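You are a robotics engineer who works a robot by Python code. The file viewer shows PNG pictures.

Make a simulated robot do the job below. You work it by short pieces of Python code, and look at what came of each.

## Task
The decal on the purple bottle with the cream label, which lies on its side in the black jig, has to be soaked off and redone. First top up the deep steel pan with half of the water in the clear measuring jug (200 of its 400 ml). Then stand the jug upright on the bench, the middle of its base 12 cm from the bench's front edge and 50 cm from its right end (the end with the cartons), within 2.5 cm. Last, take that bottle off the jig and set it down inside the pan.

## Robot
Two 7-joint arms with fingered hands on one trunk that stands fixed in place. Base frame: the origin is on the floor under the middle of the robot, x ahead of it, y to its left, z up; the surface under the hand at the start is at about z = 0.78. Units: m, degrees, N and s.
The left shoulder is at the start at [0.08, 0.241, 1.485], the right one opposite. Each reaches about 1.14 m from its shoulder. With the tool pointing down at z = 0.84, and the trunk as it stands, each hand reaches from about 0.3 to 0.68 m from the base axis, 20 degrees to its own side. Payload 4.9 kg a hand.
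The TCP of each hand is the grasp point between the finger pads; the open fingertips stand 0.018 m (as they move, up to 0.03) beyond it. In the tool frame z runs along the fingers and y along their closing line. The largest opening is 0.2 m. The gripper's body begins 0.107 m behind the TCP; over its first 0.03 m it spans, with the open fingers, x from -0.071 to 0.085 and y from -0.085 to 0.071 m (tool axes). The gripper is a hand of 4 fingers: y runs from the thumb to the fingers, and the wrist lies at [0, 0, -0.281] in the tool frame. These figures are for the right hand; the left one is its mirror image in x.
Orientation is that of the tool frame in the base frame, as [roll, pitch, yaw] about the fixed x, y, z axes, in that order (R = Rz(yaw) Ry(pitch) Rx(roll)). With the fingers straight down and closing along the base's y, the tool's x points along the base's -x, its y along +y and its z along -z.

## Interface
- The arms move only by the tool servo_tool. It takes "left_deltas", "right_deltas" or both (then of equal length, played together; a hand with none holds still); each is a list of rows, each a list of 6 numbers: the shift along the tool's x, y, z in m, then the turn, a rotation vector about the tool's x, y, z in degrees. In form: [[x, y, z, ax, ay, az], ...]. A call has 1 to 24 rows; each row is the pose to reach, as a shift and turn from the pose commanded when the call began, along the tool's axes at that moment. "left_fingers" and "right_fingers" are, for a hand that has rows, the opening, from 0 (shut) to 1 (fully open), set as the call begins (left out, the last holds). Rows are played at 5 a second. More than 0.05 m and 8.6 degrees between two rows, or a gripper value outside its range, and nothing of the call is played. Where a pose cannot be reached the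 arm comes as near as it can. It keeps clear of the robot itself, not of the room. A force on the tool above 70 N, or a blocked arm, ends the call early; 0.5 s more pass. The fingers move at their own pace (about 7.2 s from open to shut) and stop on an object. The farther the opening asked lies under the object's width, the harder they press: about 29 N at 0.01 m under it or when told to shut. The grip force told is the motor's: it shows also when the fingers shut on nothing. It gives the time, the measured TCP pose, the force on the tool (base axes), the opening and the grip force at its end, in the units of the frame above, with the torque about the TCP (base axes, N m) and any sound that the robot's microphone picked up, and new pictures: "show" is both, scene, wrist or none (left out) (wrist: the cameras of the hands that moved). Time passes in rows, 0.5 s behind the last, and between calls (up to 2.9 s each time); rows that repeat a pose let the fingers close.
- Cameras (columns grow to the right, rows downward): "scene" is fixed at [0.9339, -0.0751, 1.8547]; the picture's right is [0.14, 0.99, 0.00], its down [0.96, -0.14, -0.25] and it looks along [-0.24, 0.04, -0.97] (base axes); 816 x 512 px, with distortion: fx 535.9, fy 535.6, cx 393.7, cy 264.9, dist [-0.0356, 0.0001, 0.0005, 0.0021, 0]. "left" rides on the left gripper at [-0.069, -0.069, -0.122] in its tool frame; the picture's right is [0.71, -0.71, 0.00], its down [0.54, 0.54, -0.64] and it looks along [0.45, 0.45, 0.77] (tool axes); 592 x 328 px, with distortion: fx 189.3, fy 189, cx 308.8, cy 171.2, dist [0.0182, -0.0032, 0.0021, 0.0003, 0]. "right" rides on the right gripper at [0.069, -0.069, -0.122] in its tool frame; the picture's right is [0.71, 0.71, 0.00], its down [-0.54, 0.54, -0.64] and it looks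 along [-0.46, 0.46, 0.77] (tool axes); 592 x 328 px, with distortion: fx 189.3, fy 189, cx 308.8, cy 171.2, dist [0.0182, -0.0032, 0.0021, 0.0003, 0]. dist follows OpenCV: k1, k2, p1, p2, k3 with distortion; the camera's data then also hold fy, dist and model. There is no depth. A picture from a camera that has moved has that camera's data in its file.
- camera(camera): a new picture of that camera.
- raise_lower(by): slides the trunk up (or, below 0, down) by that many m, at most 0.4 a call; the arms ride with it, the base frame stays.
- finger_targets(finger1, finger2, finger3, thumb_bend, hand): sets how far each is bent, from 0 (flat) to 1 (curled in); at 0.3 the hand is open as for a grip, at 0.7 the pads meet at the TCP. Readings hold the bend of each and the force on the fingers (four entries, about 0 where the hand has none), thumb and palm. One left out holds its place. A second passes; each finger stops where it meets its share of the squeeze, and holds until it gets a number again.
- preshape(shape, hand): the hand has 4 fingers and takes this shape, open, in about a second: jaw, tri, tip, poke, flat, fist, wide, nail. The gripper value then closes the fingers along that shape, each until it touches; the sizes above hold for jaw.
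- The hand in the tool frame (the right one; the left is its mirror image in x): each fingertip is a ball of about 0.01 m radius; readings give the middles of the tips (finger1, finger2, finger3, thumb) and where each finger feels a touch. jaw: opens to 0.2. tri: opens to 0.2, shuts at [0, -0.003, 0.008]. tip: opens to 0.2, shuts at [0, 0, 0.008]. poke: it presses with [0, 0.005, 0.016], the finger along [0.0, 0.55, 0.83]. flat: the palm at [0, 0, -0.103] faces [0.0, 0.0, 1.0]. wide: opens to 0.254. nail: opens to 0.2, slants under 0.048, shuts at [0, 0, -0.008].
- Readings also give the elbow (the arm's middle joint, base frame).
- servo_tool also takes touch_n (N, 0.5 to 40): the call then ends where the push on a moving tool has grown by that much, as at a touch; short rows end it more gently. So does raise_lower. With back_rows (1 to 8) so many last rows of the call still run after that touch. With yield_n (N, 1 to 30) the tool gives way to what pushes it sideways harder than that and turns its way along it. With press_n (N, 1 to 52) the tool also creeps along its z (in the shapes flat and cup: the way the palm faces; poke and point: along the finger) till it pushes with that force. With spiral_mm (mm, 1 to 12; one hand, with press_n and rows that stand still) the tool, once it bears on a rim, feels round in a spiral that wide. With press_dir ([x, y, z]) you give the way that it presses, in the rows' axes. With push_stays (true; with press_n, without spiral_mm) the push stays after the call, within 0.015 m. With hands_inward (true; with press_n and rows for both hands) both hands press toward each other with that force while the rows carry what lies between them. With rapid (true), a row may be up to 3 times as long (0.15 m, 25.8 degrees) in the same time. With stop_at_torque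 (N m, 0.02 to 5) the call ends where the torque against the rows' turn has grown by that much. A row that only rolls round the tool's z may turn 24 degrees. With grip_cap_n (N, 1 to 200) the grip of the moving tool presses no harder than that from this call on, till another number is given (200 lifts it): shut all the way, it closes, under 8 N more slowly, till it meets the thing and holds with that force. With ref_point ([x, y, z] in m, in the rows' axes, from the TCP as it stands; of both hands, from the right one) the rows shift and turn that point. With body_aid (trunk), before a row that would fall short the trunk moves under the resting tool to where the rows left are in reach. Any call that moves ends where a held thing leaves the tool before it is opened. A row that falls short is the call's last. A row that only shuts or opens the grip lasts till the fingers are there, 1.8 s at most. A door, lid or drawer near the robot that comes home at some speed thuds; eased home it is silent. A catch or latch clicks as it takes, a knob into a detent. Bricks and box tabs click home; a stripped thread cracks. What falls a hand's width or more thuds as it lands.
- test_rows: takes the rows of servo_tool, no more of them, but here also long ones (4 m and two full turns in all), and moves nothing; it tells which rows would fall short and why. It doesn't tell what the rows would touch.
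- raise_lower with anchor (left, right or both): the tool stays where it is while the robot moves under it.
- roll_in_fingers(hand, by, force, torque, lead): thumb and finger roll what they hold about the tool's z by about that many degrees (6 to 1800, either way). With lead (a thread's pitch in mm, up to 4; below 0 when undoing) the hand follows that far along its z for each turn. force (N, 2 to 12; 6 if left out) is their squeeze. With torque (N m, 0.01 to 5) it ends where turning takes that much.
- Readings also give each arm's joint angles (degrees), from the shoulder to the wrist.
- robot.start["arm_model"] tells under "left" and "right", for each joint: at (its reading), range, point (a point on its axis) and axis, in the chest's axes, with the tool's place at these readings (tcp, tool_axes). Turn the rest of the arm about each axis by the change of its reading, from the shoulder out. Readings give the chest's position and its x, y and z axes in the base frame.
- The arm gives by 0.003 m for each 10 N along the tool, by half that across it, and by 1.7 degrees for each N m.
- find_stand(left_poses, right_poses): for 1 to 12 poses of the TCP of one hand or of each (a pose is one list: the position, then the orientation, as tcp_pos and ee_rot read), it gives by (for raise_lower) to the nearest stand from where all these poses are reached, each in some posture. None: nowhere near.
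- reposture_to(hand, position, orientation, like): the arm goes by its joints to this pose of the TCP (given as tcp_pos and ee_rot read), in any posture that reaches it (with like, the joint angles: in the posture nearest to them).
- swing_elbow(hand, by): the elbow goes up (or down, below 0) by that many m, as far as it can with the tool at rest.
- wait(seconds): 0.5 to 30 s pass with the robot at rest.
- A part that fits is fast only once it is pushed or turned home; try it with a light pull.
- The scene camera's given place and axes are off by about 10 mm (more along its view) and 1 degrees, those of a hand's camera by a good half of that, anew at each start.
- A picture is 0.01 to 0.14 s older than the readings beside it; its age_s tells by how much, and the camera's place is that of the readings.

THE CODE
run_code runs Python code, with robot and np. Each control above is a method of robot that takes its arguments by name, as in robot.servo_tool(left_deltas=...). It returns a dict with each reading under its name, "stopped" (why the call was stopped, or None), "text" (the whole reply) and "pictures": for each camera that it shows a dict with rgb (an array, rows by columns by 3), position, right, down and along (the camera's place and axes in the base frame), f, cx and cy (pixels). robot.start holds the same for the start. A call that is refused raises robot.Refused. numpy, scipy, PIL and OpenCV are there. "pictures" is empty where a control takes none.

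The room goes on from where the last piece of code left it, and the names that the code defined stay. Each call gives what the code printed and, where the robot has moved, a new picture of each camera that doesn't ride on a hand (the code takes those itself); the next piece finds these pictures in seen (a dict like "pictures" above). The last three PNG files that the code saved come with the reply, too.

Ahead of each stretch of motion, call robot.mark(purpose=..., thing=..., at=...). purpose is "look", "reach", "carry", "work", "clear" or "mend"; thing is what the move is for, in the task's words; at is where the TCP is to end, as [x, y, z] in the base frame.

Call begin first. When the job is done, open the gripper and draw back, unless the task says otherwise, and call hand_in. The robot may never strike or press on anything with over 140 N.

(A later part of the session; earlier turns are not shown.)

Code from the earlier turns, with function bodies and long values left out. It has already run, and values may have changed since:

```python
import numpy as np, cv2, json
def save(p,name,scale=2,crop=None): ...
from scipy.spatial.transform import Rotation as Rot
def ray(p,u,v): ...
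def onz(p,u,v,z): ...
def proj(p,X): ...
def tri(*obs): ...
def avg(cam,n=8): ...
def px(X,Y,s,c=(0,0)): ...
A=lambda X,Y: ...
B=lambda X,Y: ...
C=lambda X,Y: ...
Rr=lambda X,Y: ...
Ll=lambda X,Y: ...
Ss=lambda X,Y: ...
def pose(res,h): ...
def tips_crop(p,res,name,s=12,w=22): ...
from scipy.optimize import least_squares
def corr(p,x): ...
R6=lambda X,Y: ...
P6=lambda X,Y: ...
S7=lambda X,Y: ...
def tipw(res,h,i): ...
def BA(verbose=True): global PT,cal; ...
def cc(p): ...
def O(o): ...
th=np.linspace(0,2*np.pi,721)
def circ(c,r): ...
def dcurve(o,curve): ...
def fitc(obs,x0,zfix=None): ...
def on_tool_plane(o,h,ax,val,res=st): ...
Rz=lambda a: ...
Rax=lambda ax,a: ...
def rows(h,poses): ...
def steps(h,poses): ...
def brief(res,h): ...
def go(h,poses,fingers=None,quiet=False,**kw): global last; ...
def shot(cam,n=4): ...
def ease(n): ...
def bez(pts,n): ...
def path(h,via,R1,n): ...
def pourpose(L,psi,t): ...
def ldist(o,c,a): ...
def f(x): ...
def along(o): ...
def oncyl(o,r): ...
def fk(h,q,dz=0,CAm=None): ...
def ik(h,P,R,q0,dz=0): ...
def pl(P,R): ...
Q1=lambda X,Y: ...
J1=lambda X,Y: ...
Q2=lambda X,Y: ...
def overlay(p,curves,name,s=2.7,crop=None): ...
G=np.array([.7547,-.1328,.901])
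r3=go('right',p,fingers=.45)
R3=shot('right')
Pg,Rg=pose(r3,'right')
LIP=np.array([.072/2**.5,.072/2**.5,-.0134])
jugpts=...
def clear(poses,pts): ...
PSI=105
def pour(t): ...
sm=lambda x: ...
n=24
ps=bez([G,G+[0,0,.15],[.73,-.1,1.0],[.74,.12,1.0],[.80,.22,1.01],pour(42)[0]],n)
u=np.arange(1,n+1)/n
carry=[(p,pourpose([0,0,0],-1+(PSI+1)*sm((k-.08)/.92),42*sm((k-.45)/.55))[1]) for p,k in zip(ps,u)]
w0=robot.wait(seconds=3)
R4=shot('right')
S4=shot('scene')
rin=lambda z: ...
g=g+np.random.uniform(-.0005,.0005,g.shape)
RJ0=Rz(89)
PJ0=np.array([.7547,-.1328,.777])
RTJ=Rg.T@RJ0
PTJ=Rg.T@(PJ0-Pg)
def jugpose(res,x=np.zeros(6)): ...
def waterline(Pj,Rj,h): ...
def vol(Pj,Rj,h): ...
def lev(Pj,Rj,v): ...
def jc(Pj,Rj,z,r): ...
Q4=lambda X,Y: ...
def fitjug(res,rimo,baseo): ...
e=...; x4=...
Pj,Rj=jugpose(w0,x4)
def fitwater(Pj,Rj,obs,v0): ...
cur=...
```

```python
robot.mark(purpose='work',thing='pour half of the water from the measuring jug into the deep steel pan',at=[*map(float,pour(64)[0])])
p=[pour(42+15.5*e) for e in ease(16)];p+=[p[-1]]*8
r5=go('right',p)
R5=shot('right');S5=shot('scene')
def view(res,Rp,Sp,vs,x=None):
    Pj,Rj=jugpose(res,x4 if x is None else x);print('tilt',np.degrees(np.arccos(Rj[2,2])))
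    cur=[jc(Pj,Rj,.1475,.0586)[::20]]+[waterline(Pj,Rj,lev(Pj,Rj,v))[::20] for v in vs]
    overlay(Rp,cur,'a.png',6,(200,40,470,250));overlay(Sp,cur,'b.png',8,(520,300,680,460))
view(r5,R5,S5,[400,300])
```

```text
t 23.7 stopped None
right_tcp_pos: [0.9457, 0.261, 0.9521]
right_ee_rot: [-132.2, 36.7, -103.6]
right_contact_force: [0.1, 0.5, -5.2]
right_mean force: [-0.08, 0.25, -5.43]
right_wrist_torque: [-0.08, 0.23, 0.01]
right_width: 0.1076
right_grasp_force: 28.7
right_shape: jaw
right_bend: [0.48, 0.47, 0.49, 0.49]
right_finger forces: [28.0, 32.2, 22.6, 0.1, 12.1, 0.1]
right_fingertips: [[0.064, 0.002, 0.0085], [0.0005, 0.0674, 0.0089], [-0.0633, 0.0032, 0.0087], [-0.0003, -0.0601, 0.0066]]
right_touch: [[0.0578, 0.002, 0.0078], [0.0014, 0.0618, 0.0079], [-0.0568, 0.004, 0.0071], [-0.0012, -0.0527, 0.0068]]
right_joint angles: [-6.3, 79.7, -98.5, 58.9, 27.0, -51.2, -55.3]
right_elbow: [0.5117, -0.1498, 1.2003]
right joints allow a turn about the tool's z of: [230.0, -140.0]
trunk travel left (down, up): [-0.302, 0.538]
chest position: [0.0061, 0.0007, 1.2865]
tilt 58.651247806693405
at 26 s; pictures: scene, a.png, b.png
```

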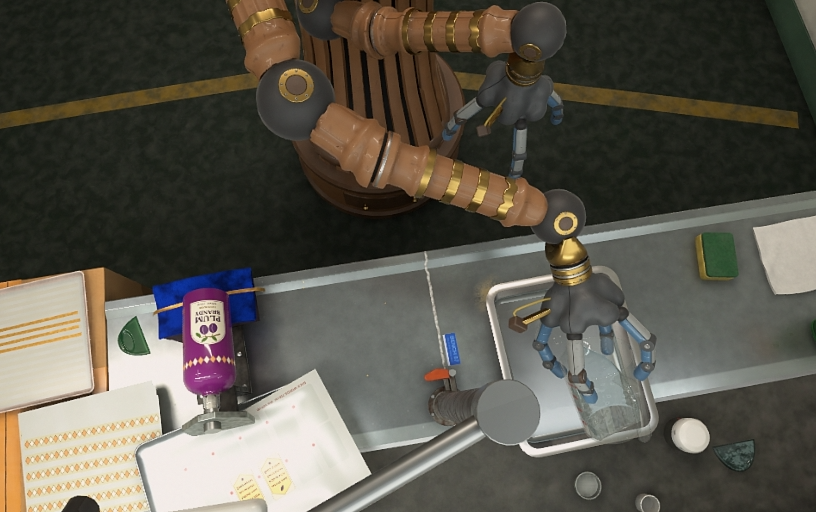

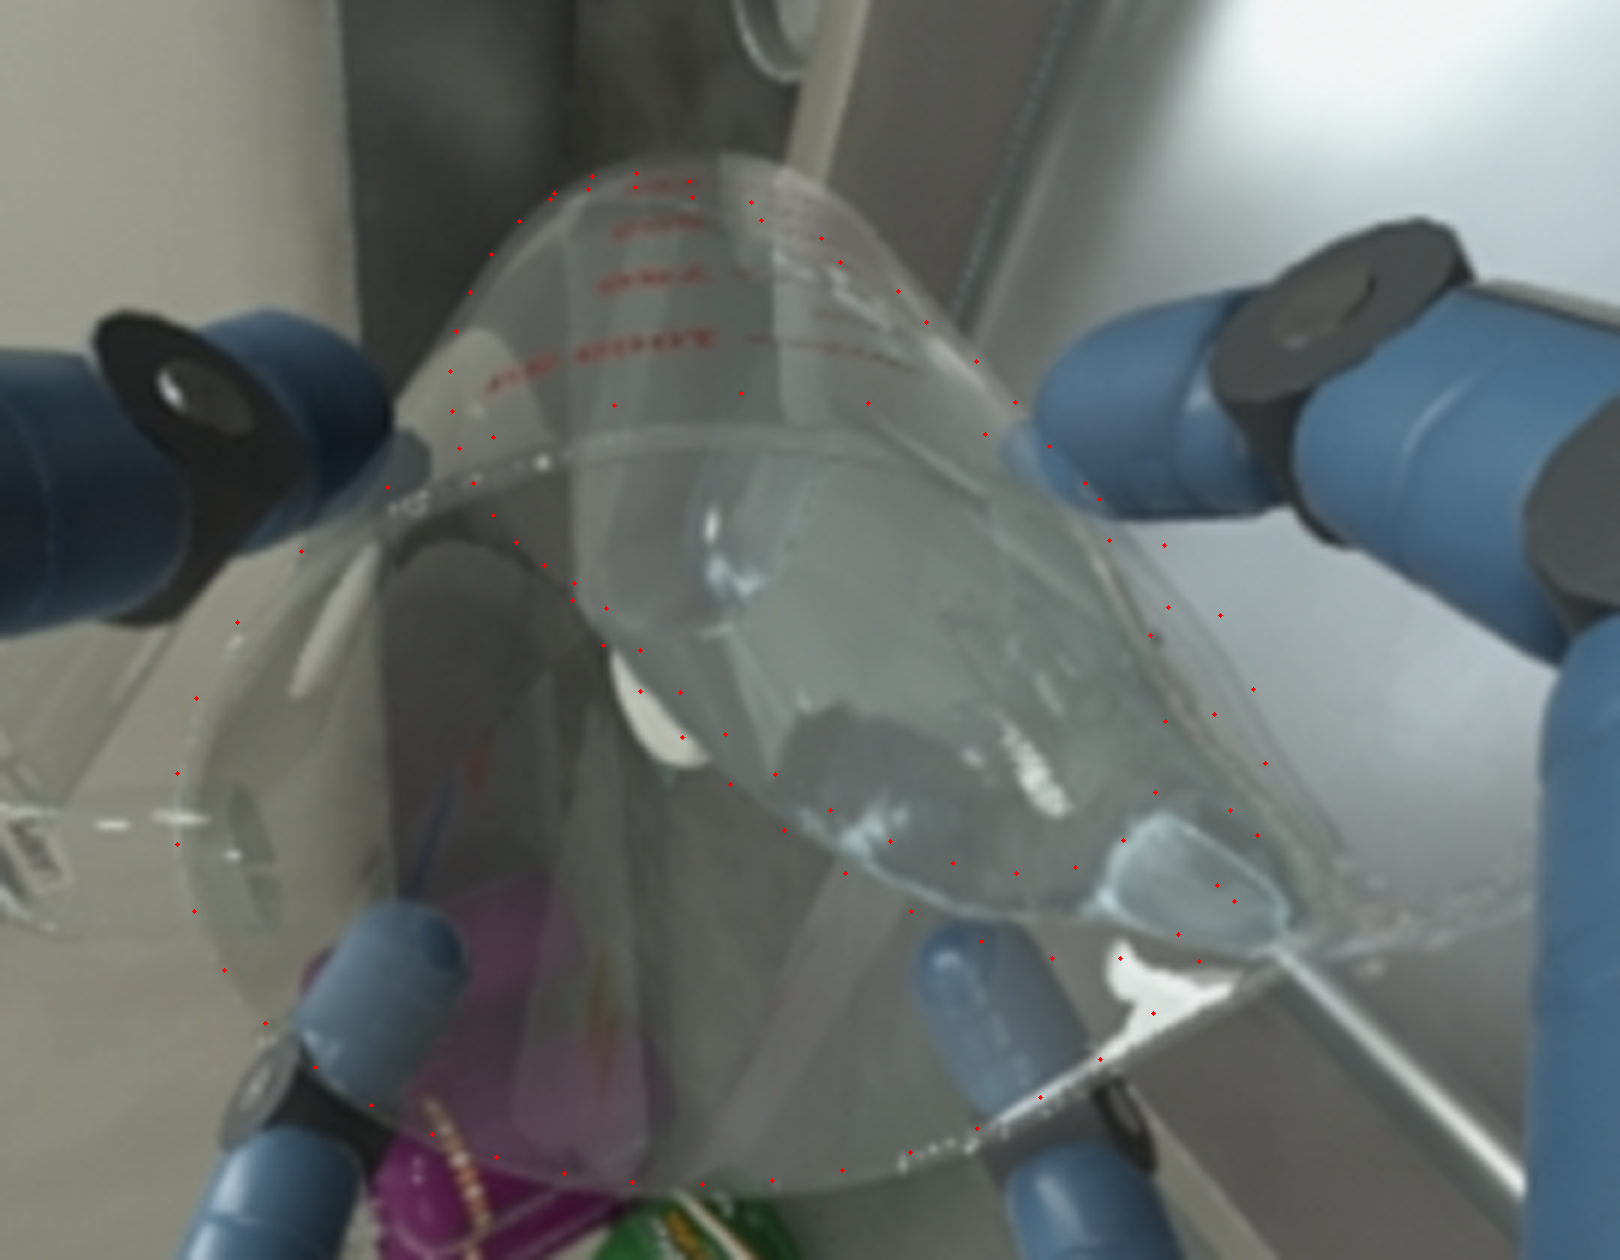

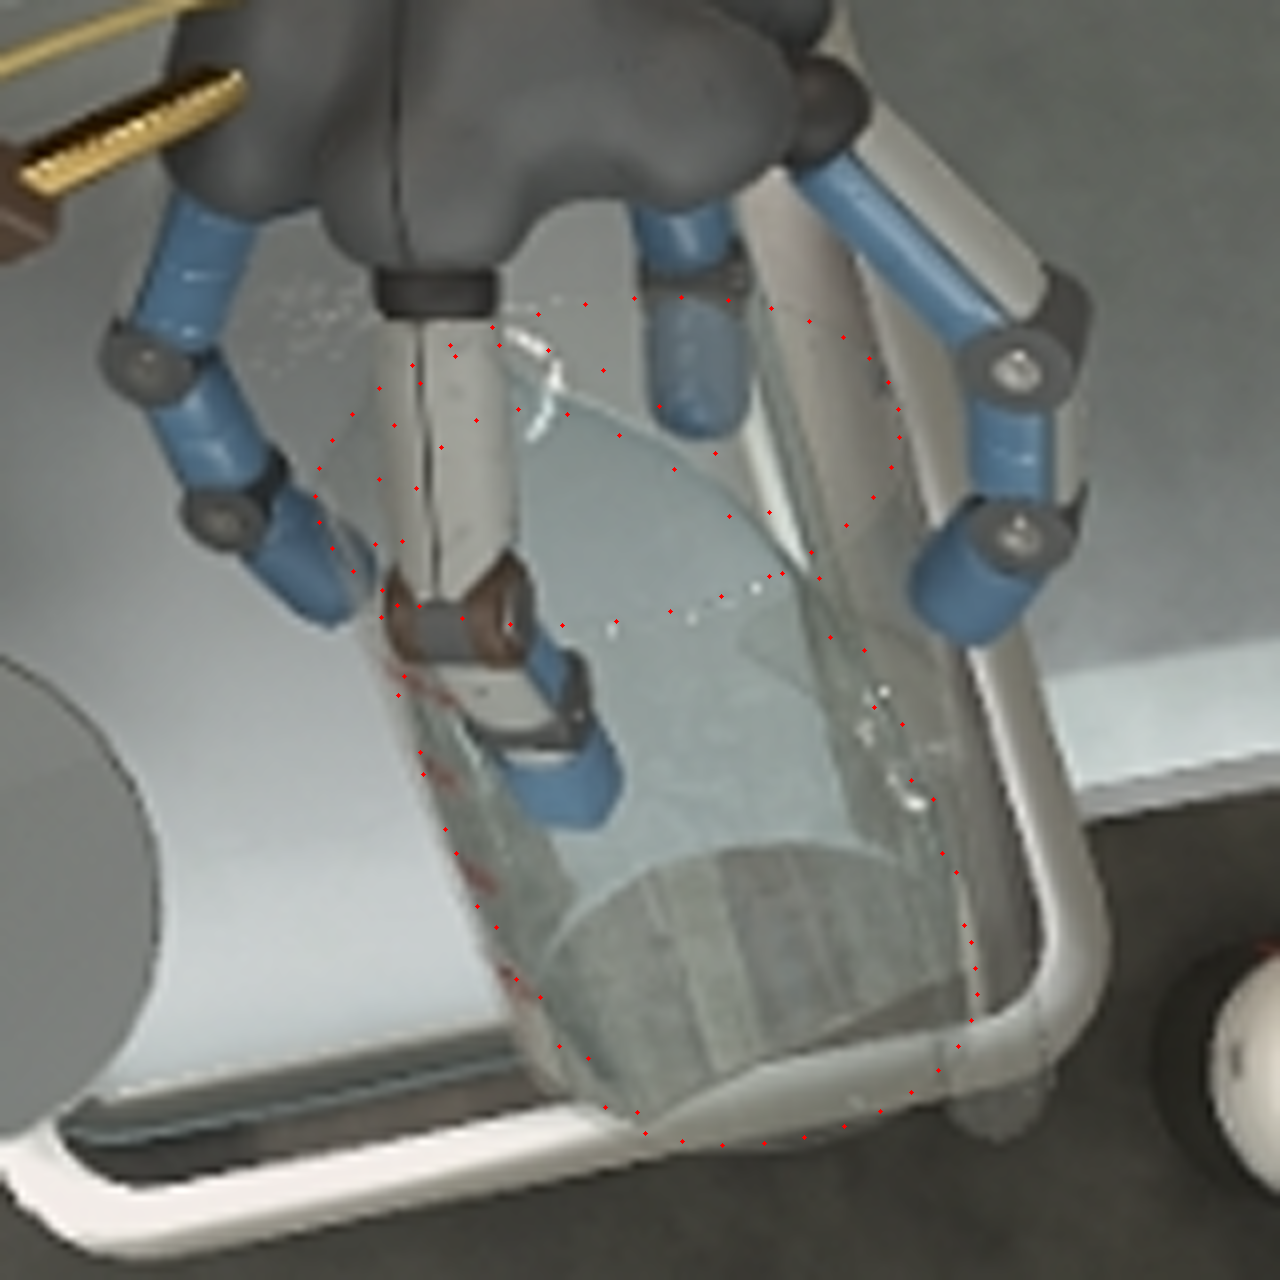

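```python
w1=robot.wait(seconds=2);print(w1['time_s'],w1['right_mean force'],w1['right_tcp_pos'],w1['right_ee_rot'],w1['chest position'],w1['right_wrist_torque'])
R6_=shot('right',2);S6=shot('scene',2)
def camrel(p,res):
    P,R=pose(res,'right');return R.T@(p['position']-P),R.T@np.stack([p['right'],p['down'],p['along']],1)
for p,res in ((R3,r3),(R4,w0),(R5,r5),(R6_,w1)): print(camrel(p,res)[0],camrel(p,res)[1][:,2])
view(w1,R6_,S6,[300])
```

```text
31.5 [0.17, 0.03, -5.05] [0.9457, 0.2609, 0.9522] [-132.2, 36.7, -103.6] [0.006, 0.0007, 1.2865] [-0.07, 0.23, 0.0]
[ 0.0691 -0.0687 -0.1221] [-0.454   0.4536  0.7669]
[ 0.0686 -0.069  -0.1223] [-0.4551  0.4559  0.765 ]
[ 0.0675 -0.0671 -0.1236] [-0.4559  0.4529  0.7662]
[ 0.0676 -0.067  -0.1236] [-0.456   0.4529  0.7662]
tilt 58.651247806693405
at 33 s; pictures: scene, a.png, b.png
```

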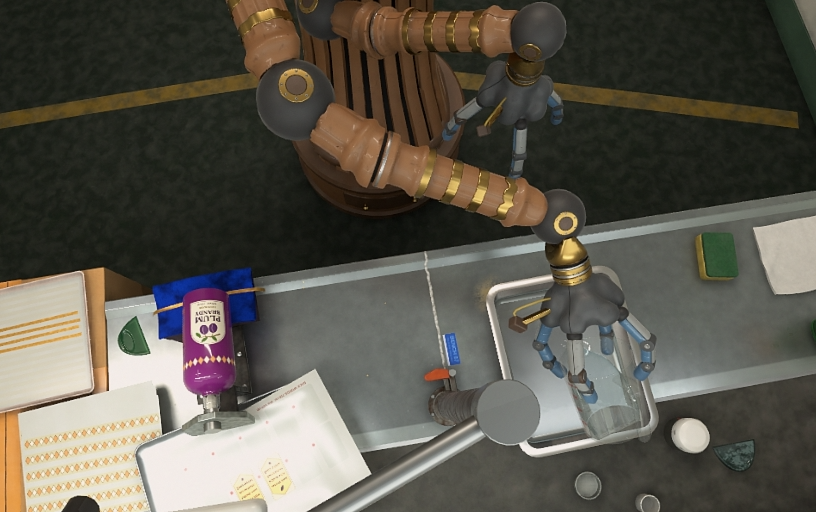

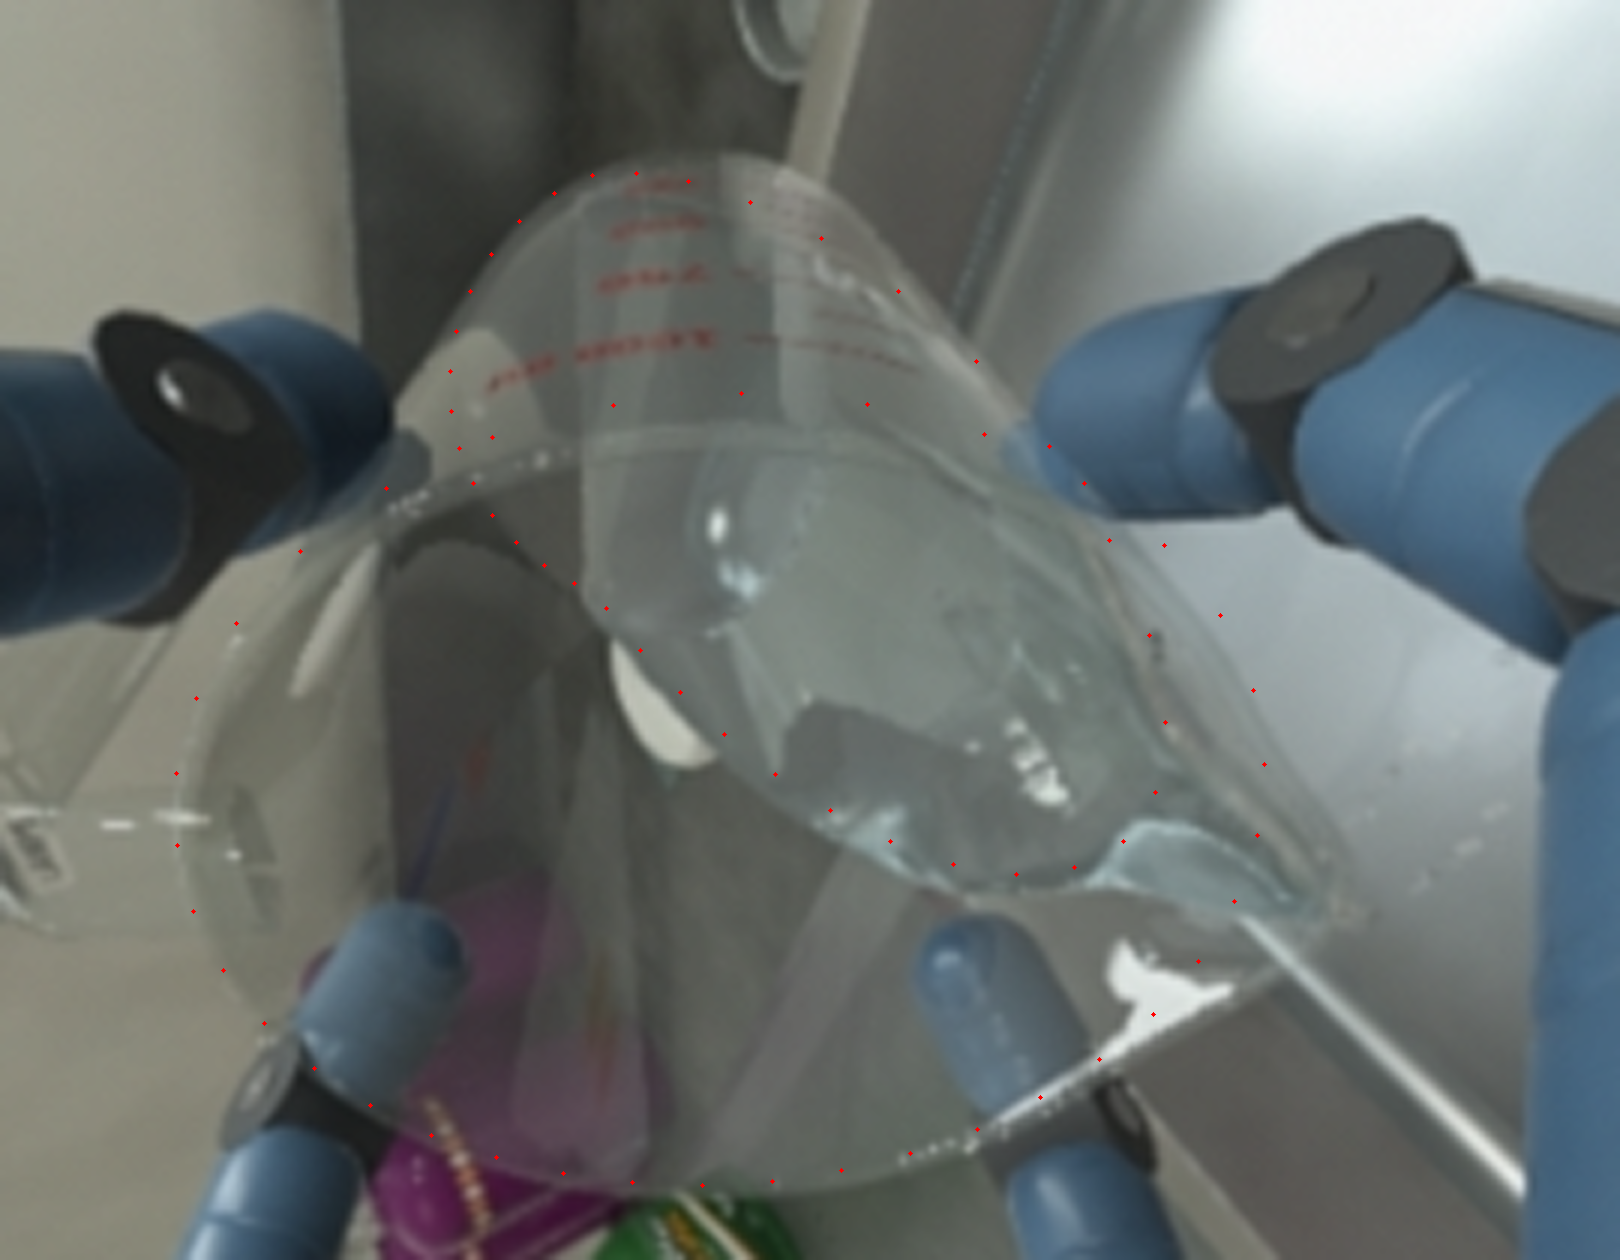

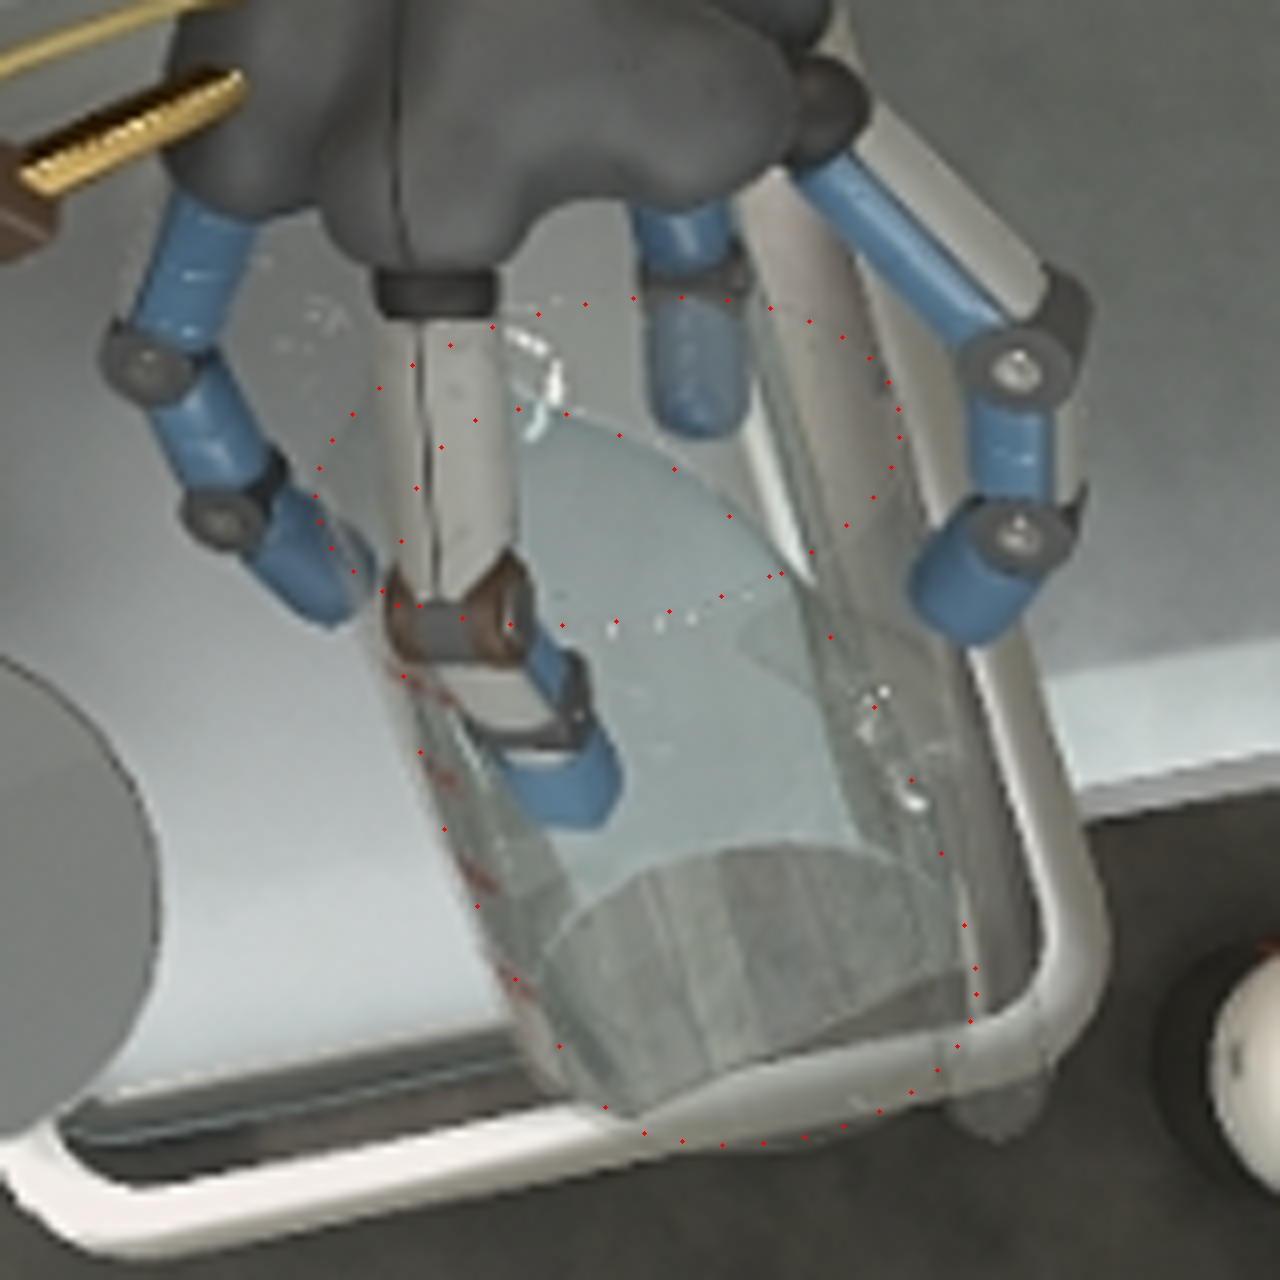

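```python
def camM(p):
    M=np.stack([p['right'],p['down'],p['along']],1);U,_,V=np.linalg.svd(M);return np.array(p['position']),U@V
Pj,Rj=jugpose(w0,x4);c,M=camM(R4);PCJ=M.T@(Pj-c);RCJ=M.T@Rj
def jugcam(p):
    c,M=camM(p);return c+M@PCJ,M@RCJ
Z=lambda p,X,Y:(p,*px(X,Y,6,(200,40)))
for p,pts in ((R5,[(612,650),(700,755),(770,805),(850,858),(920,895),(980,915)]),(R6_,[(612,640),(715,748),(770,795),(830,830),(900,868),(960,888),(1020,890)])):
    Pj,Rj=jugcam(p);h,v,e=fitwater(Pj,Rj,[Z(p,*a) for a in pts],330)
    print(np.degrees(np.arccos(Rj[2,2])),h,v,e,'head over lip',h-(Pj+Rj@[.071,0,.1475])[2])
Pj,Rj=jugcam(R6_)
overlay(R6_,[jc(Pj,Rj,.1475,.0586)[::20],waterline(Pj,Rj,h)[::20],[Pj+Rj@[.071,0,.1475]]],'a.png',6,(200,40,470,250))
```

```text
58.684357665951104 0.9096629024007752 348.54 [0.6 1.5 0.1 0.3 0.3 0.6] head over lip 0.006459626290957643
58.69549054677675 0.9069761059743269 313.621 [1.1 0.9 1.1 0.2 0.3 0.  1.6] head over lip 0.0037637275853387164
at 33 s; pictures: a.png
```

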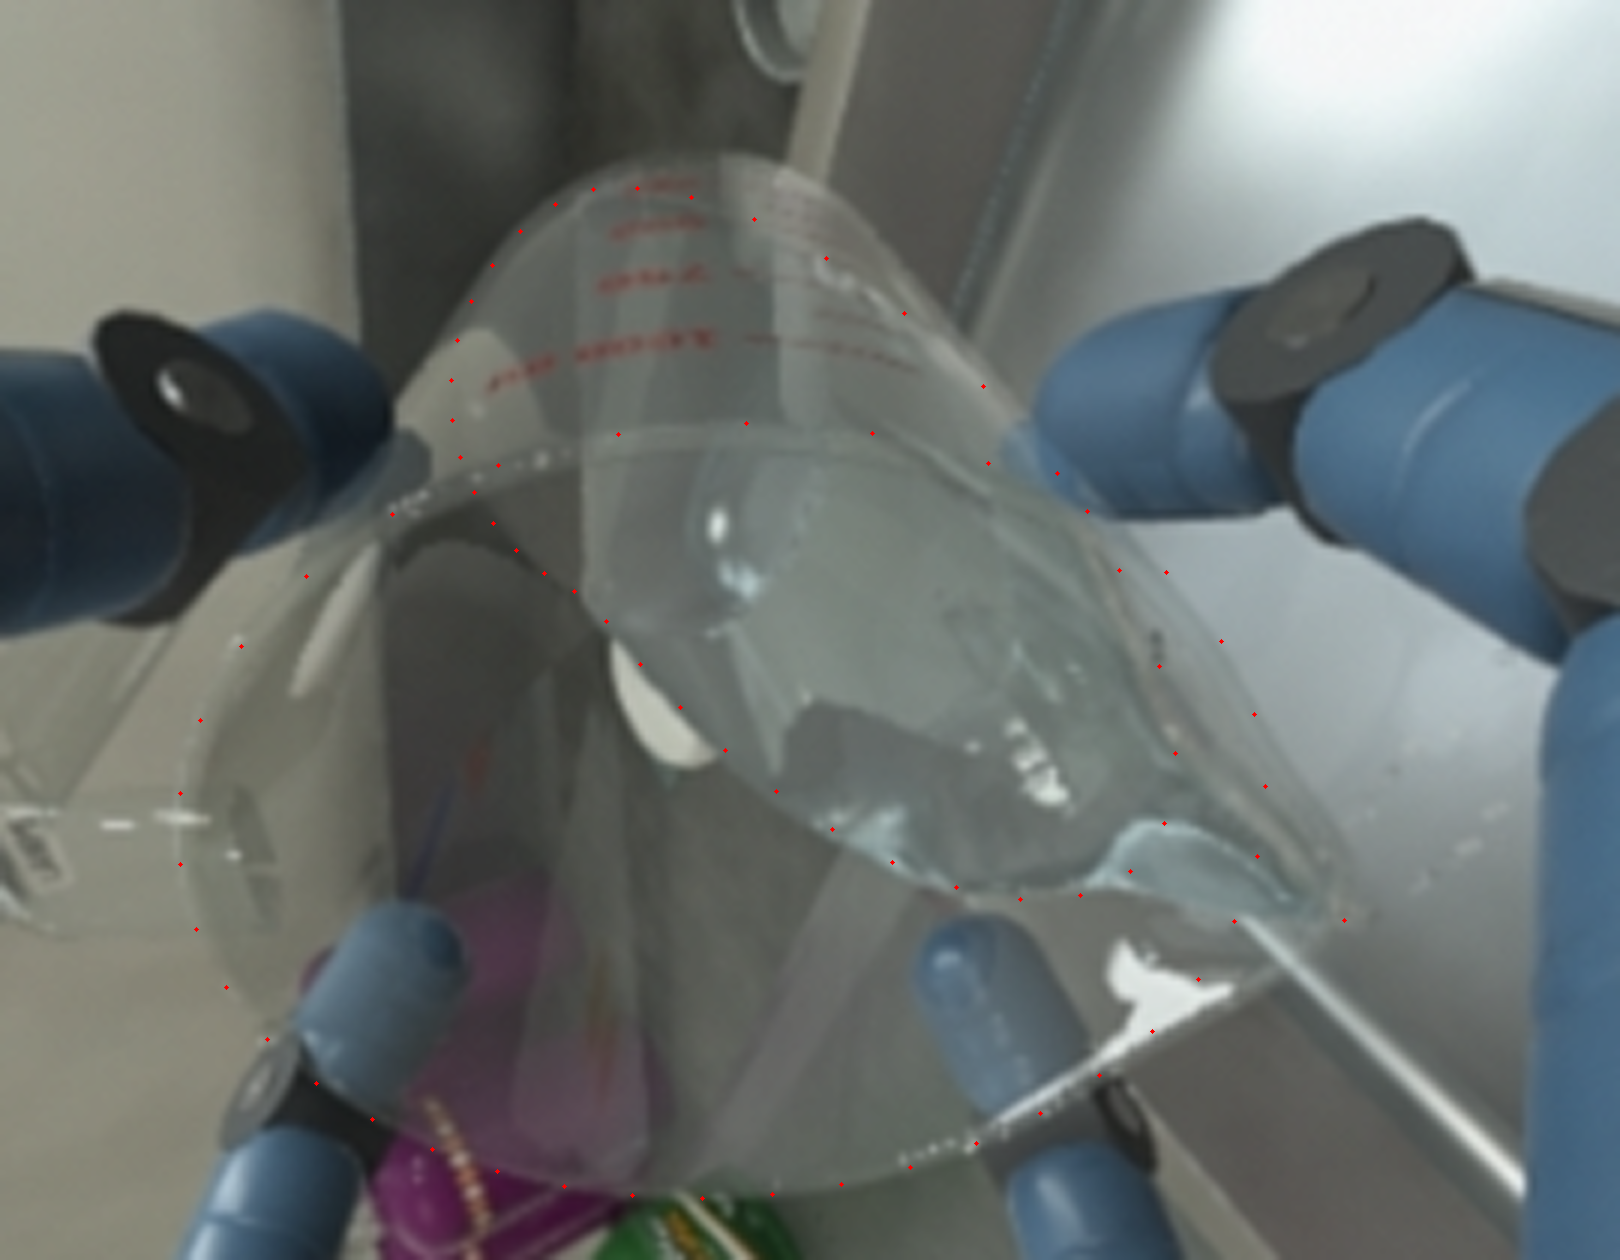

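```python
def hull_d(o,Pj,Rj):
    p,u,v=O(o);q=proj(p,np.vstack([jc(Pj,Rj,.002,.0492),jc(Pj,Rj,.1475,.0596)]))
    hl=cv2.convexHull(q.astype(np.float32));return cv2.pointPolygonTest(hl,(float(u),float(v)),True)
def pert(Pj,Rj,x):
    c=Pj+Rj@[0,0,.118];dR=Rj@Rot.from_rotvec(x[3:6]).as_matrix();return c+Rj@x[:3]-dR@[0,0,.118],dR
def numjac(f,h): return lambda x:np.stack([(f(x+h*e)-f(x-h*e))/(2*h) for e in np.eye(len(x))],1)
c,M=camM(R3);PCJ0=M.T@(PJ0-c);RCJ0=M.T@RJ0
def fitjug2(p,rimo,silo):
    c,M=camM(p);P0,R0_=c+M@PCJ0,M@RCJ0
    def f(x):
        Pj,Rj=pert(P0,R0_,x)
        return np.r_[[dcurve(o,jc(Pj,Rj,.1475,.0586))/.4 for o in rimo],[hull_d(o,Pj,Rj)/.4 for o in silo],x/[.004,.004,.001,.03,.03,.01]]
    s=least_squares(f,np.zeros(6),jac=numjac(f,1e-4),x_scale=.01);print(s.x,s.fun.round(1));Pj,Rj=pert(P0,R0_,s.x);return M.T@(Pj-c),M.T@Rj
PCJ,RCJ=fitjug2(R6_,[Z(R6_,*a) for a in [(740,435),(543,459),(410,503),(237,642),(184,817),(198,920),(268,1040),(520,1170),(720,1193),(906,1160)]],[Z(R6_,*a) for a in [(560,192),(620,165),(700,153),(780,166),(830,197),(875,245),(490,260),(440,335),(930,315),(1000,400)]])
def waterline(Pj,Rj,h):
    n=Rj[2];k=n[0]*np.cos(th)+n[1]*np.sin(th)
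    z=(h-Pj[2]-.047*k)/(n[2]+.073*k);lo=z<.0045;z=np.clip(z,.0045,.1475);r=rin(z)
    X=np.stack([r*np.cos(th),r*np.sin(th),z],1)
    m=np.array([n[0],n[1],0]);X[lo]+=((h-Pj[2]-X[lo]@n)/(m@m))[:,None]*m
    return Pj+X@Rj.T
for p,pts in ((R5,[(612,650),(700,755),(770,805),(850,858),(920,895),(980,915),(567,300),(572,500)]),(R6_,[(612,640),(715,748),(770,795),(830,830),(900,868),(960,888),(1020,890),(580,300),(584,500)])):
    Pj,Rj=jugcam(p);h,v,e=fitwater(Pj,Rj,[Z(p,*a) for a in pts],330)
    print(np.degrees(np.arccos(Rj[2,2])),h,v,e,'head over lip',h-(Pj+Rj@[.071,0,.1475])[2])
overlay(R6_,[jc(Pj,Rj,.1475,.0586)[::20],waterline(Pj,Rj,h)[::20],[Pj+Rj@[.071,0,.1475]]],'a.png',6,(200,40,470,250))
print('full',fitwater(*jugcam(R4),[Q4(*a) for a in [(745,290),(770,375),(850,453),(945,483),(1010,457),(1031,400),(1018,335)]],400))
for t in np.arange(56,68,1.):
    a=np.radians(t);hh=g[:,2]*np.cos(a)-g[:,0]*np.sin(a)
    print(t,[int((hh<.1475*np.cos(a)-.071*np.sin(a)+d).sum()//1000) for d in (0,.001,.002,.003)])
```

```text
[ 0.0015 -0.0032 -0.0001  0.0109  0.0028  0.0004] [ 0.4  0.6  1.2  1.2  3.   1.2  2.3  0.3  1.1  0.4  0.   0.3 -0.4 -2.1 -1.   0.2 -0.2  0.4  1.4  1.7  0.4 -0.8 -0.1  0.4  0.1  0. ]
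57.548573854090975 0.9088546220525353 350.618 [0.8 1.5 0.1 0.2 0.1 0.2 1.2 0.6] head over lip 0.004596543541366294
57.559704074333524 0.9064106558771537 319.046 [1.1 0.7 0.8 0.  0.2 0.2 0.7 0.8 0.4] head over lip 0.0021432643689788256
full (np.float64(0.9198124357099975), np.float64(414.169), array([1.2, 0.3, 0.5, 0.1, 0.2, 0.5, 1.5]))
56.0 [328, 340, 353, 366]
57.0 [305, 317, 330, 342]
58.0 [283, 295, 307, 319]
59.0 [261, 273, 285, 297]
60.0 [241, 252, 263, 275]
61.0 [220, 231, 242, 254]
62.0 [201, 211, 222, 233]
63.0 [182, 192, 203, 213]
64.0 [164, 174, 184, 194]
65.0 [147, 156, 166, 176]
66.0 [130, 139, 148, 158]
67.0 [115, 123, 132, 141]
at 33 s; pictures: a.png
```

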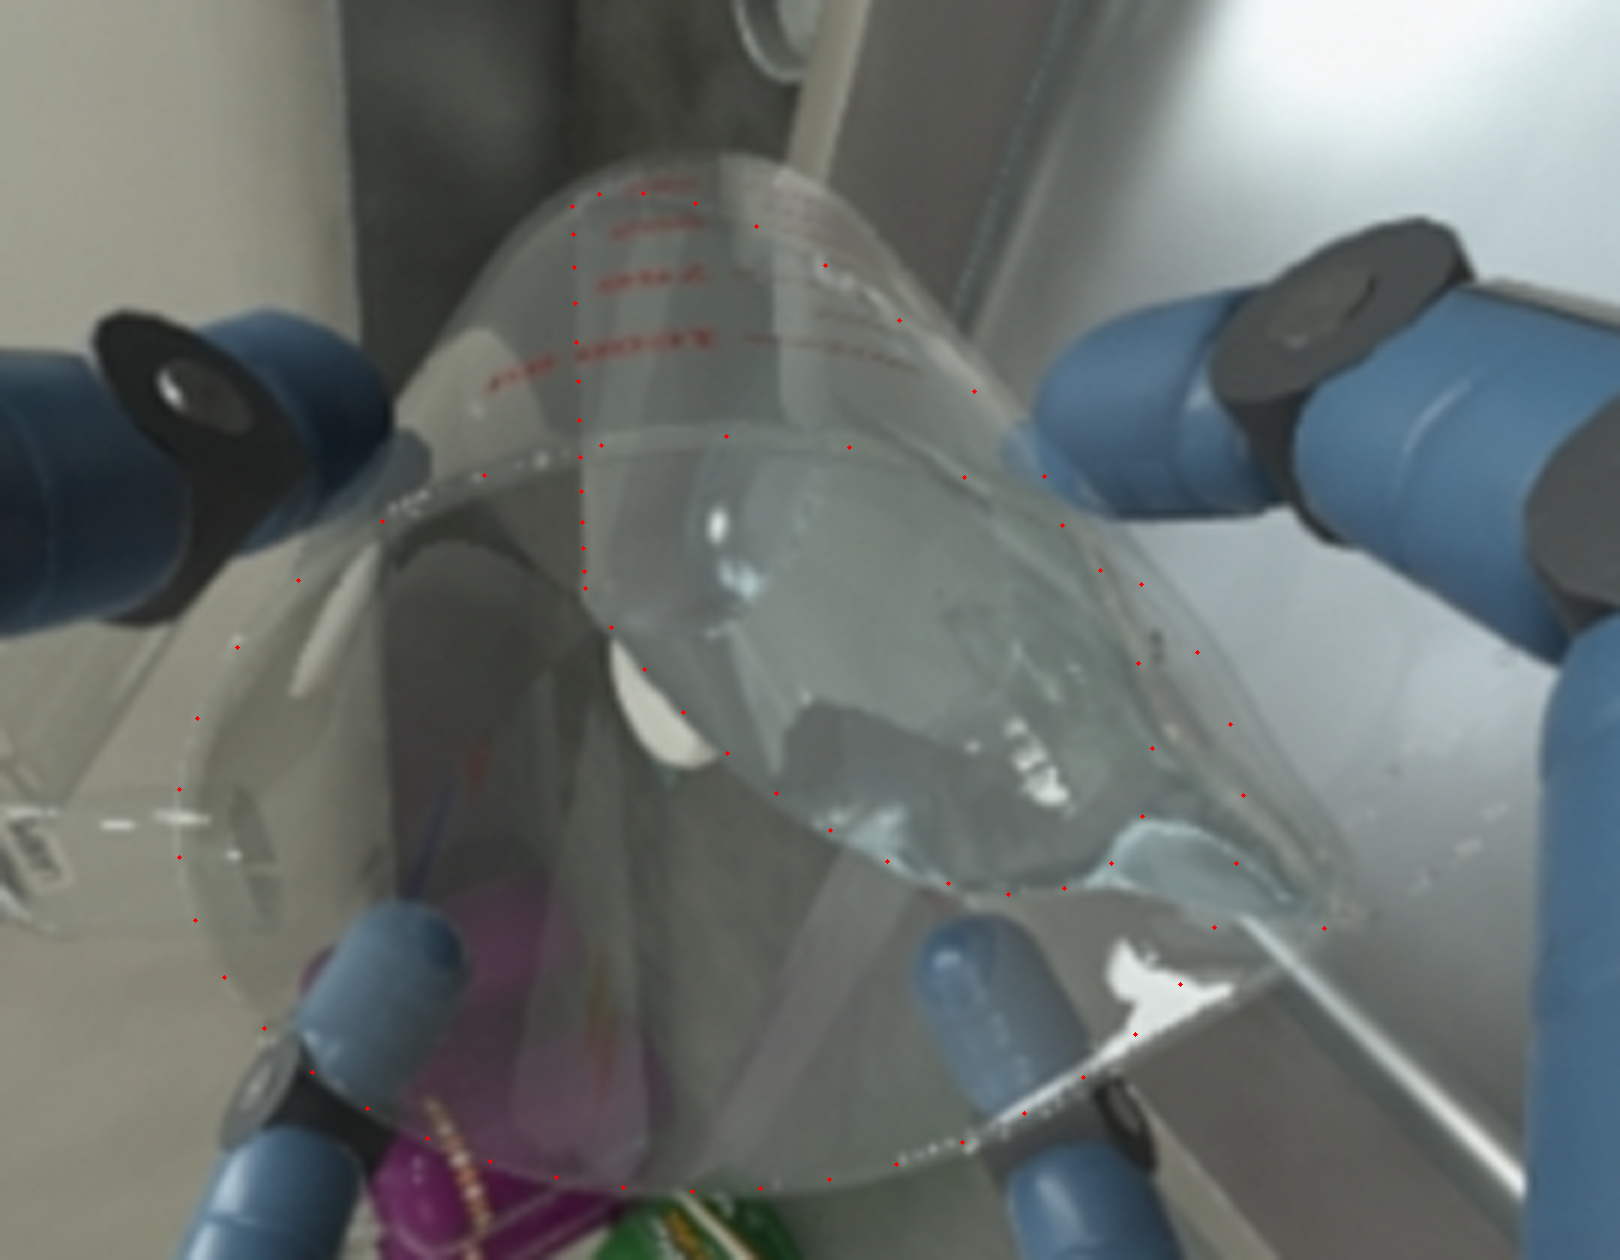

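```python
p=[pour(57.5+5.3*e) for e in ease(8)];p+=[p[-1]]*12
r7=go('right',p)
w2=robot.wait(seconds=3);print(w2['time_s'],w2['right_mean force'],w2['right_wrist_torque'])
R7=shot('right',1);S7_=shot('scene',1)
Pj,Rj=jugcam(R7);print(np.degrees(np.arccos(Rj[2,2])))
overlay(R7,[jc(Pj,Rj,.1475,.0586)[::20],waterline(Pj,Rj,lev(Pj,Rj,200))[::20]],'a.png',6,(200,40,470,250))
save(R7,'b.png',6,(200,40,470,250))
```

```text
t 40.6 stopped None
right_tcp_pos: [0.9392, 0.2599, 0.9443]
right_ee_rot: [-126.5, 39.0, -100.1]
right_contact_force: [0.8, 0.2, -4.3]
right_mean force: [0.05, -0.05, -4.45]
right_wrist_torque: [-0.08, 0.22, 0.02]
right_width: 0.1076
right_grasp_force: 28.5
right_shape: jaw
right_bend: [0.48, 0.47, 0.49, 0.49]
right_finger forces: [28.0, 31.8, 22.1, 0.0, 12.1, 0.0]
right_fingertips: [[0.0651, 0.0018, 0.0078], [0.0005, 0.0674, 0.0089], [-0.0633, 0.0032, 0.0087], [-0.0003, -0.0601, 0.0066]]
right_touch: [[0.0584, 0.0016, 0.0071], [0.002, 0.0625, 0.0082], [-0.0568, 0.0037, 0.0066], [-0.0012, -0.0529, 0.0072]]
right_joint angles: [-5.1, 77.7, -99.6, 61.7, 17.2, -51.7, -48.2]
right_elbow: [0.5101, -0.159, 1.1836]
right joints allow a turn about the tool's z of: [190.0, -160.0]
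trunk travel left (down, up): [-0.302, 0.538]
chest position: [0.0059, 0.0006, 1.2865]
43.9 [-0.06, -0.05, -4.1] [-0.06, 0.19, 0.0]
62.42859363491452
at 45 s; pictures: scene, a.png, b.png
```

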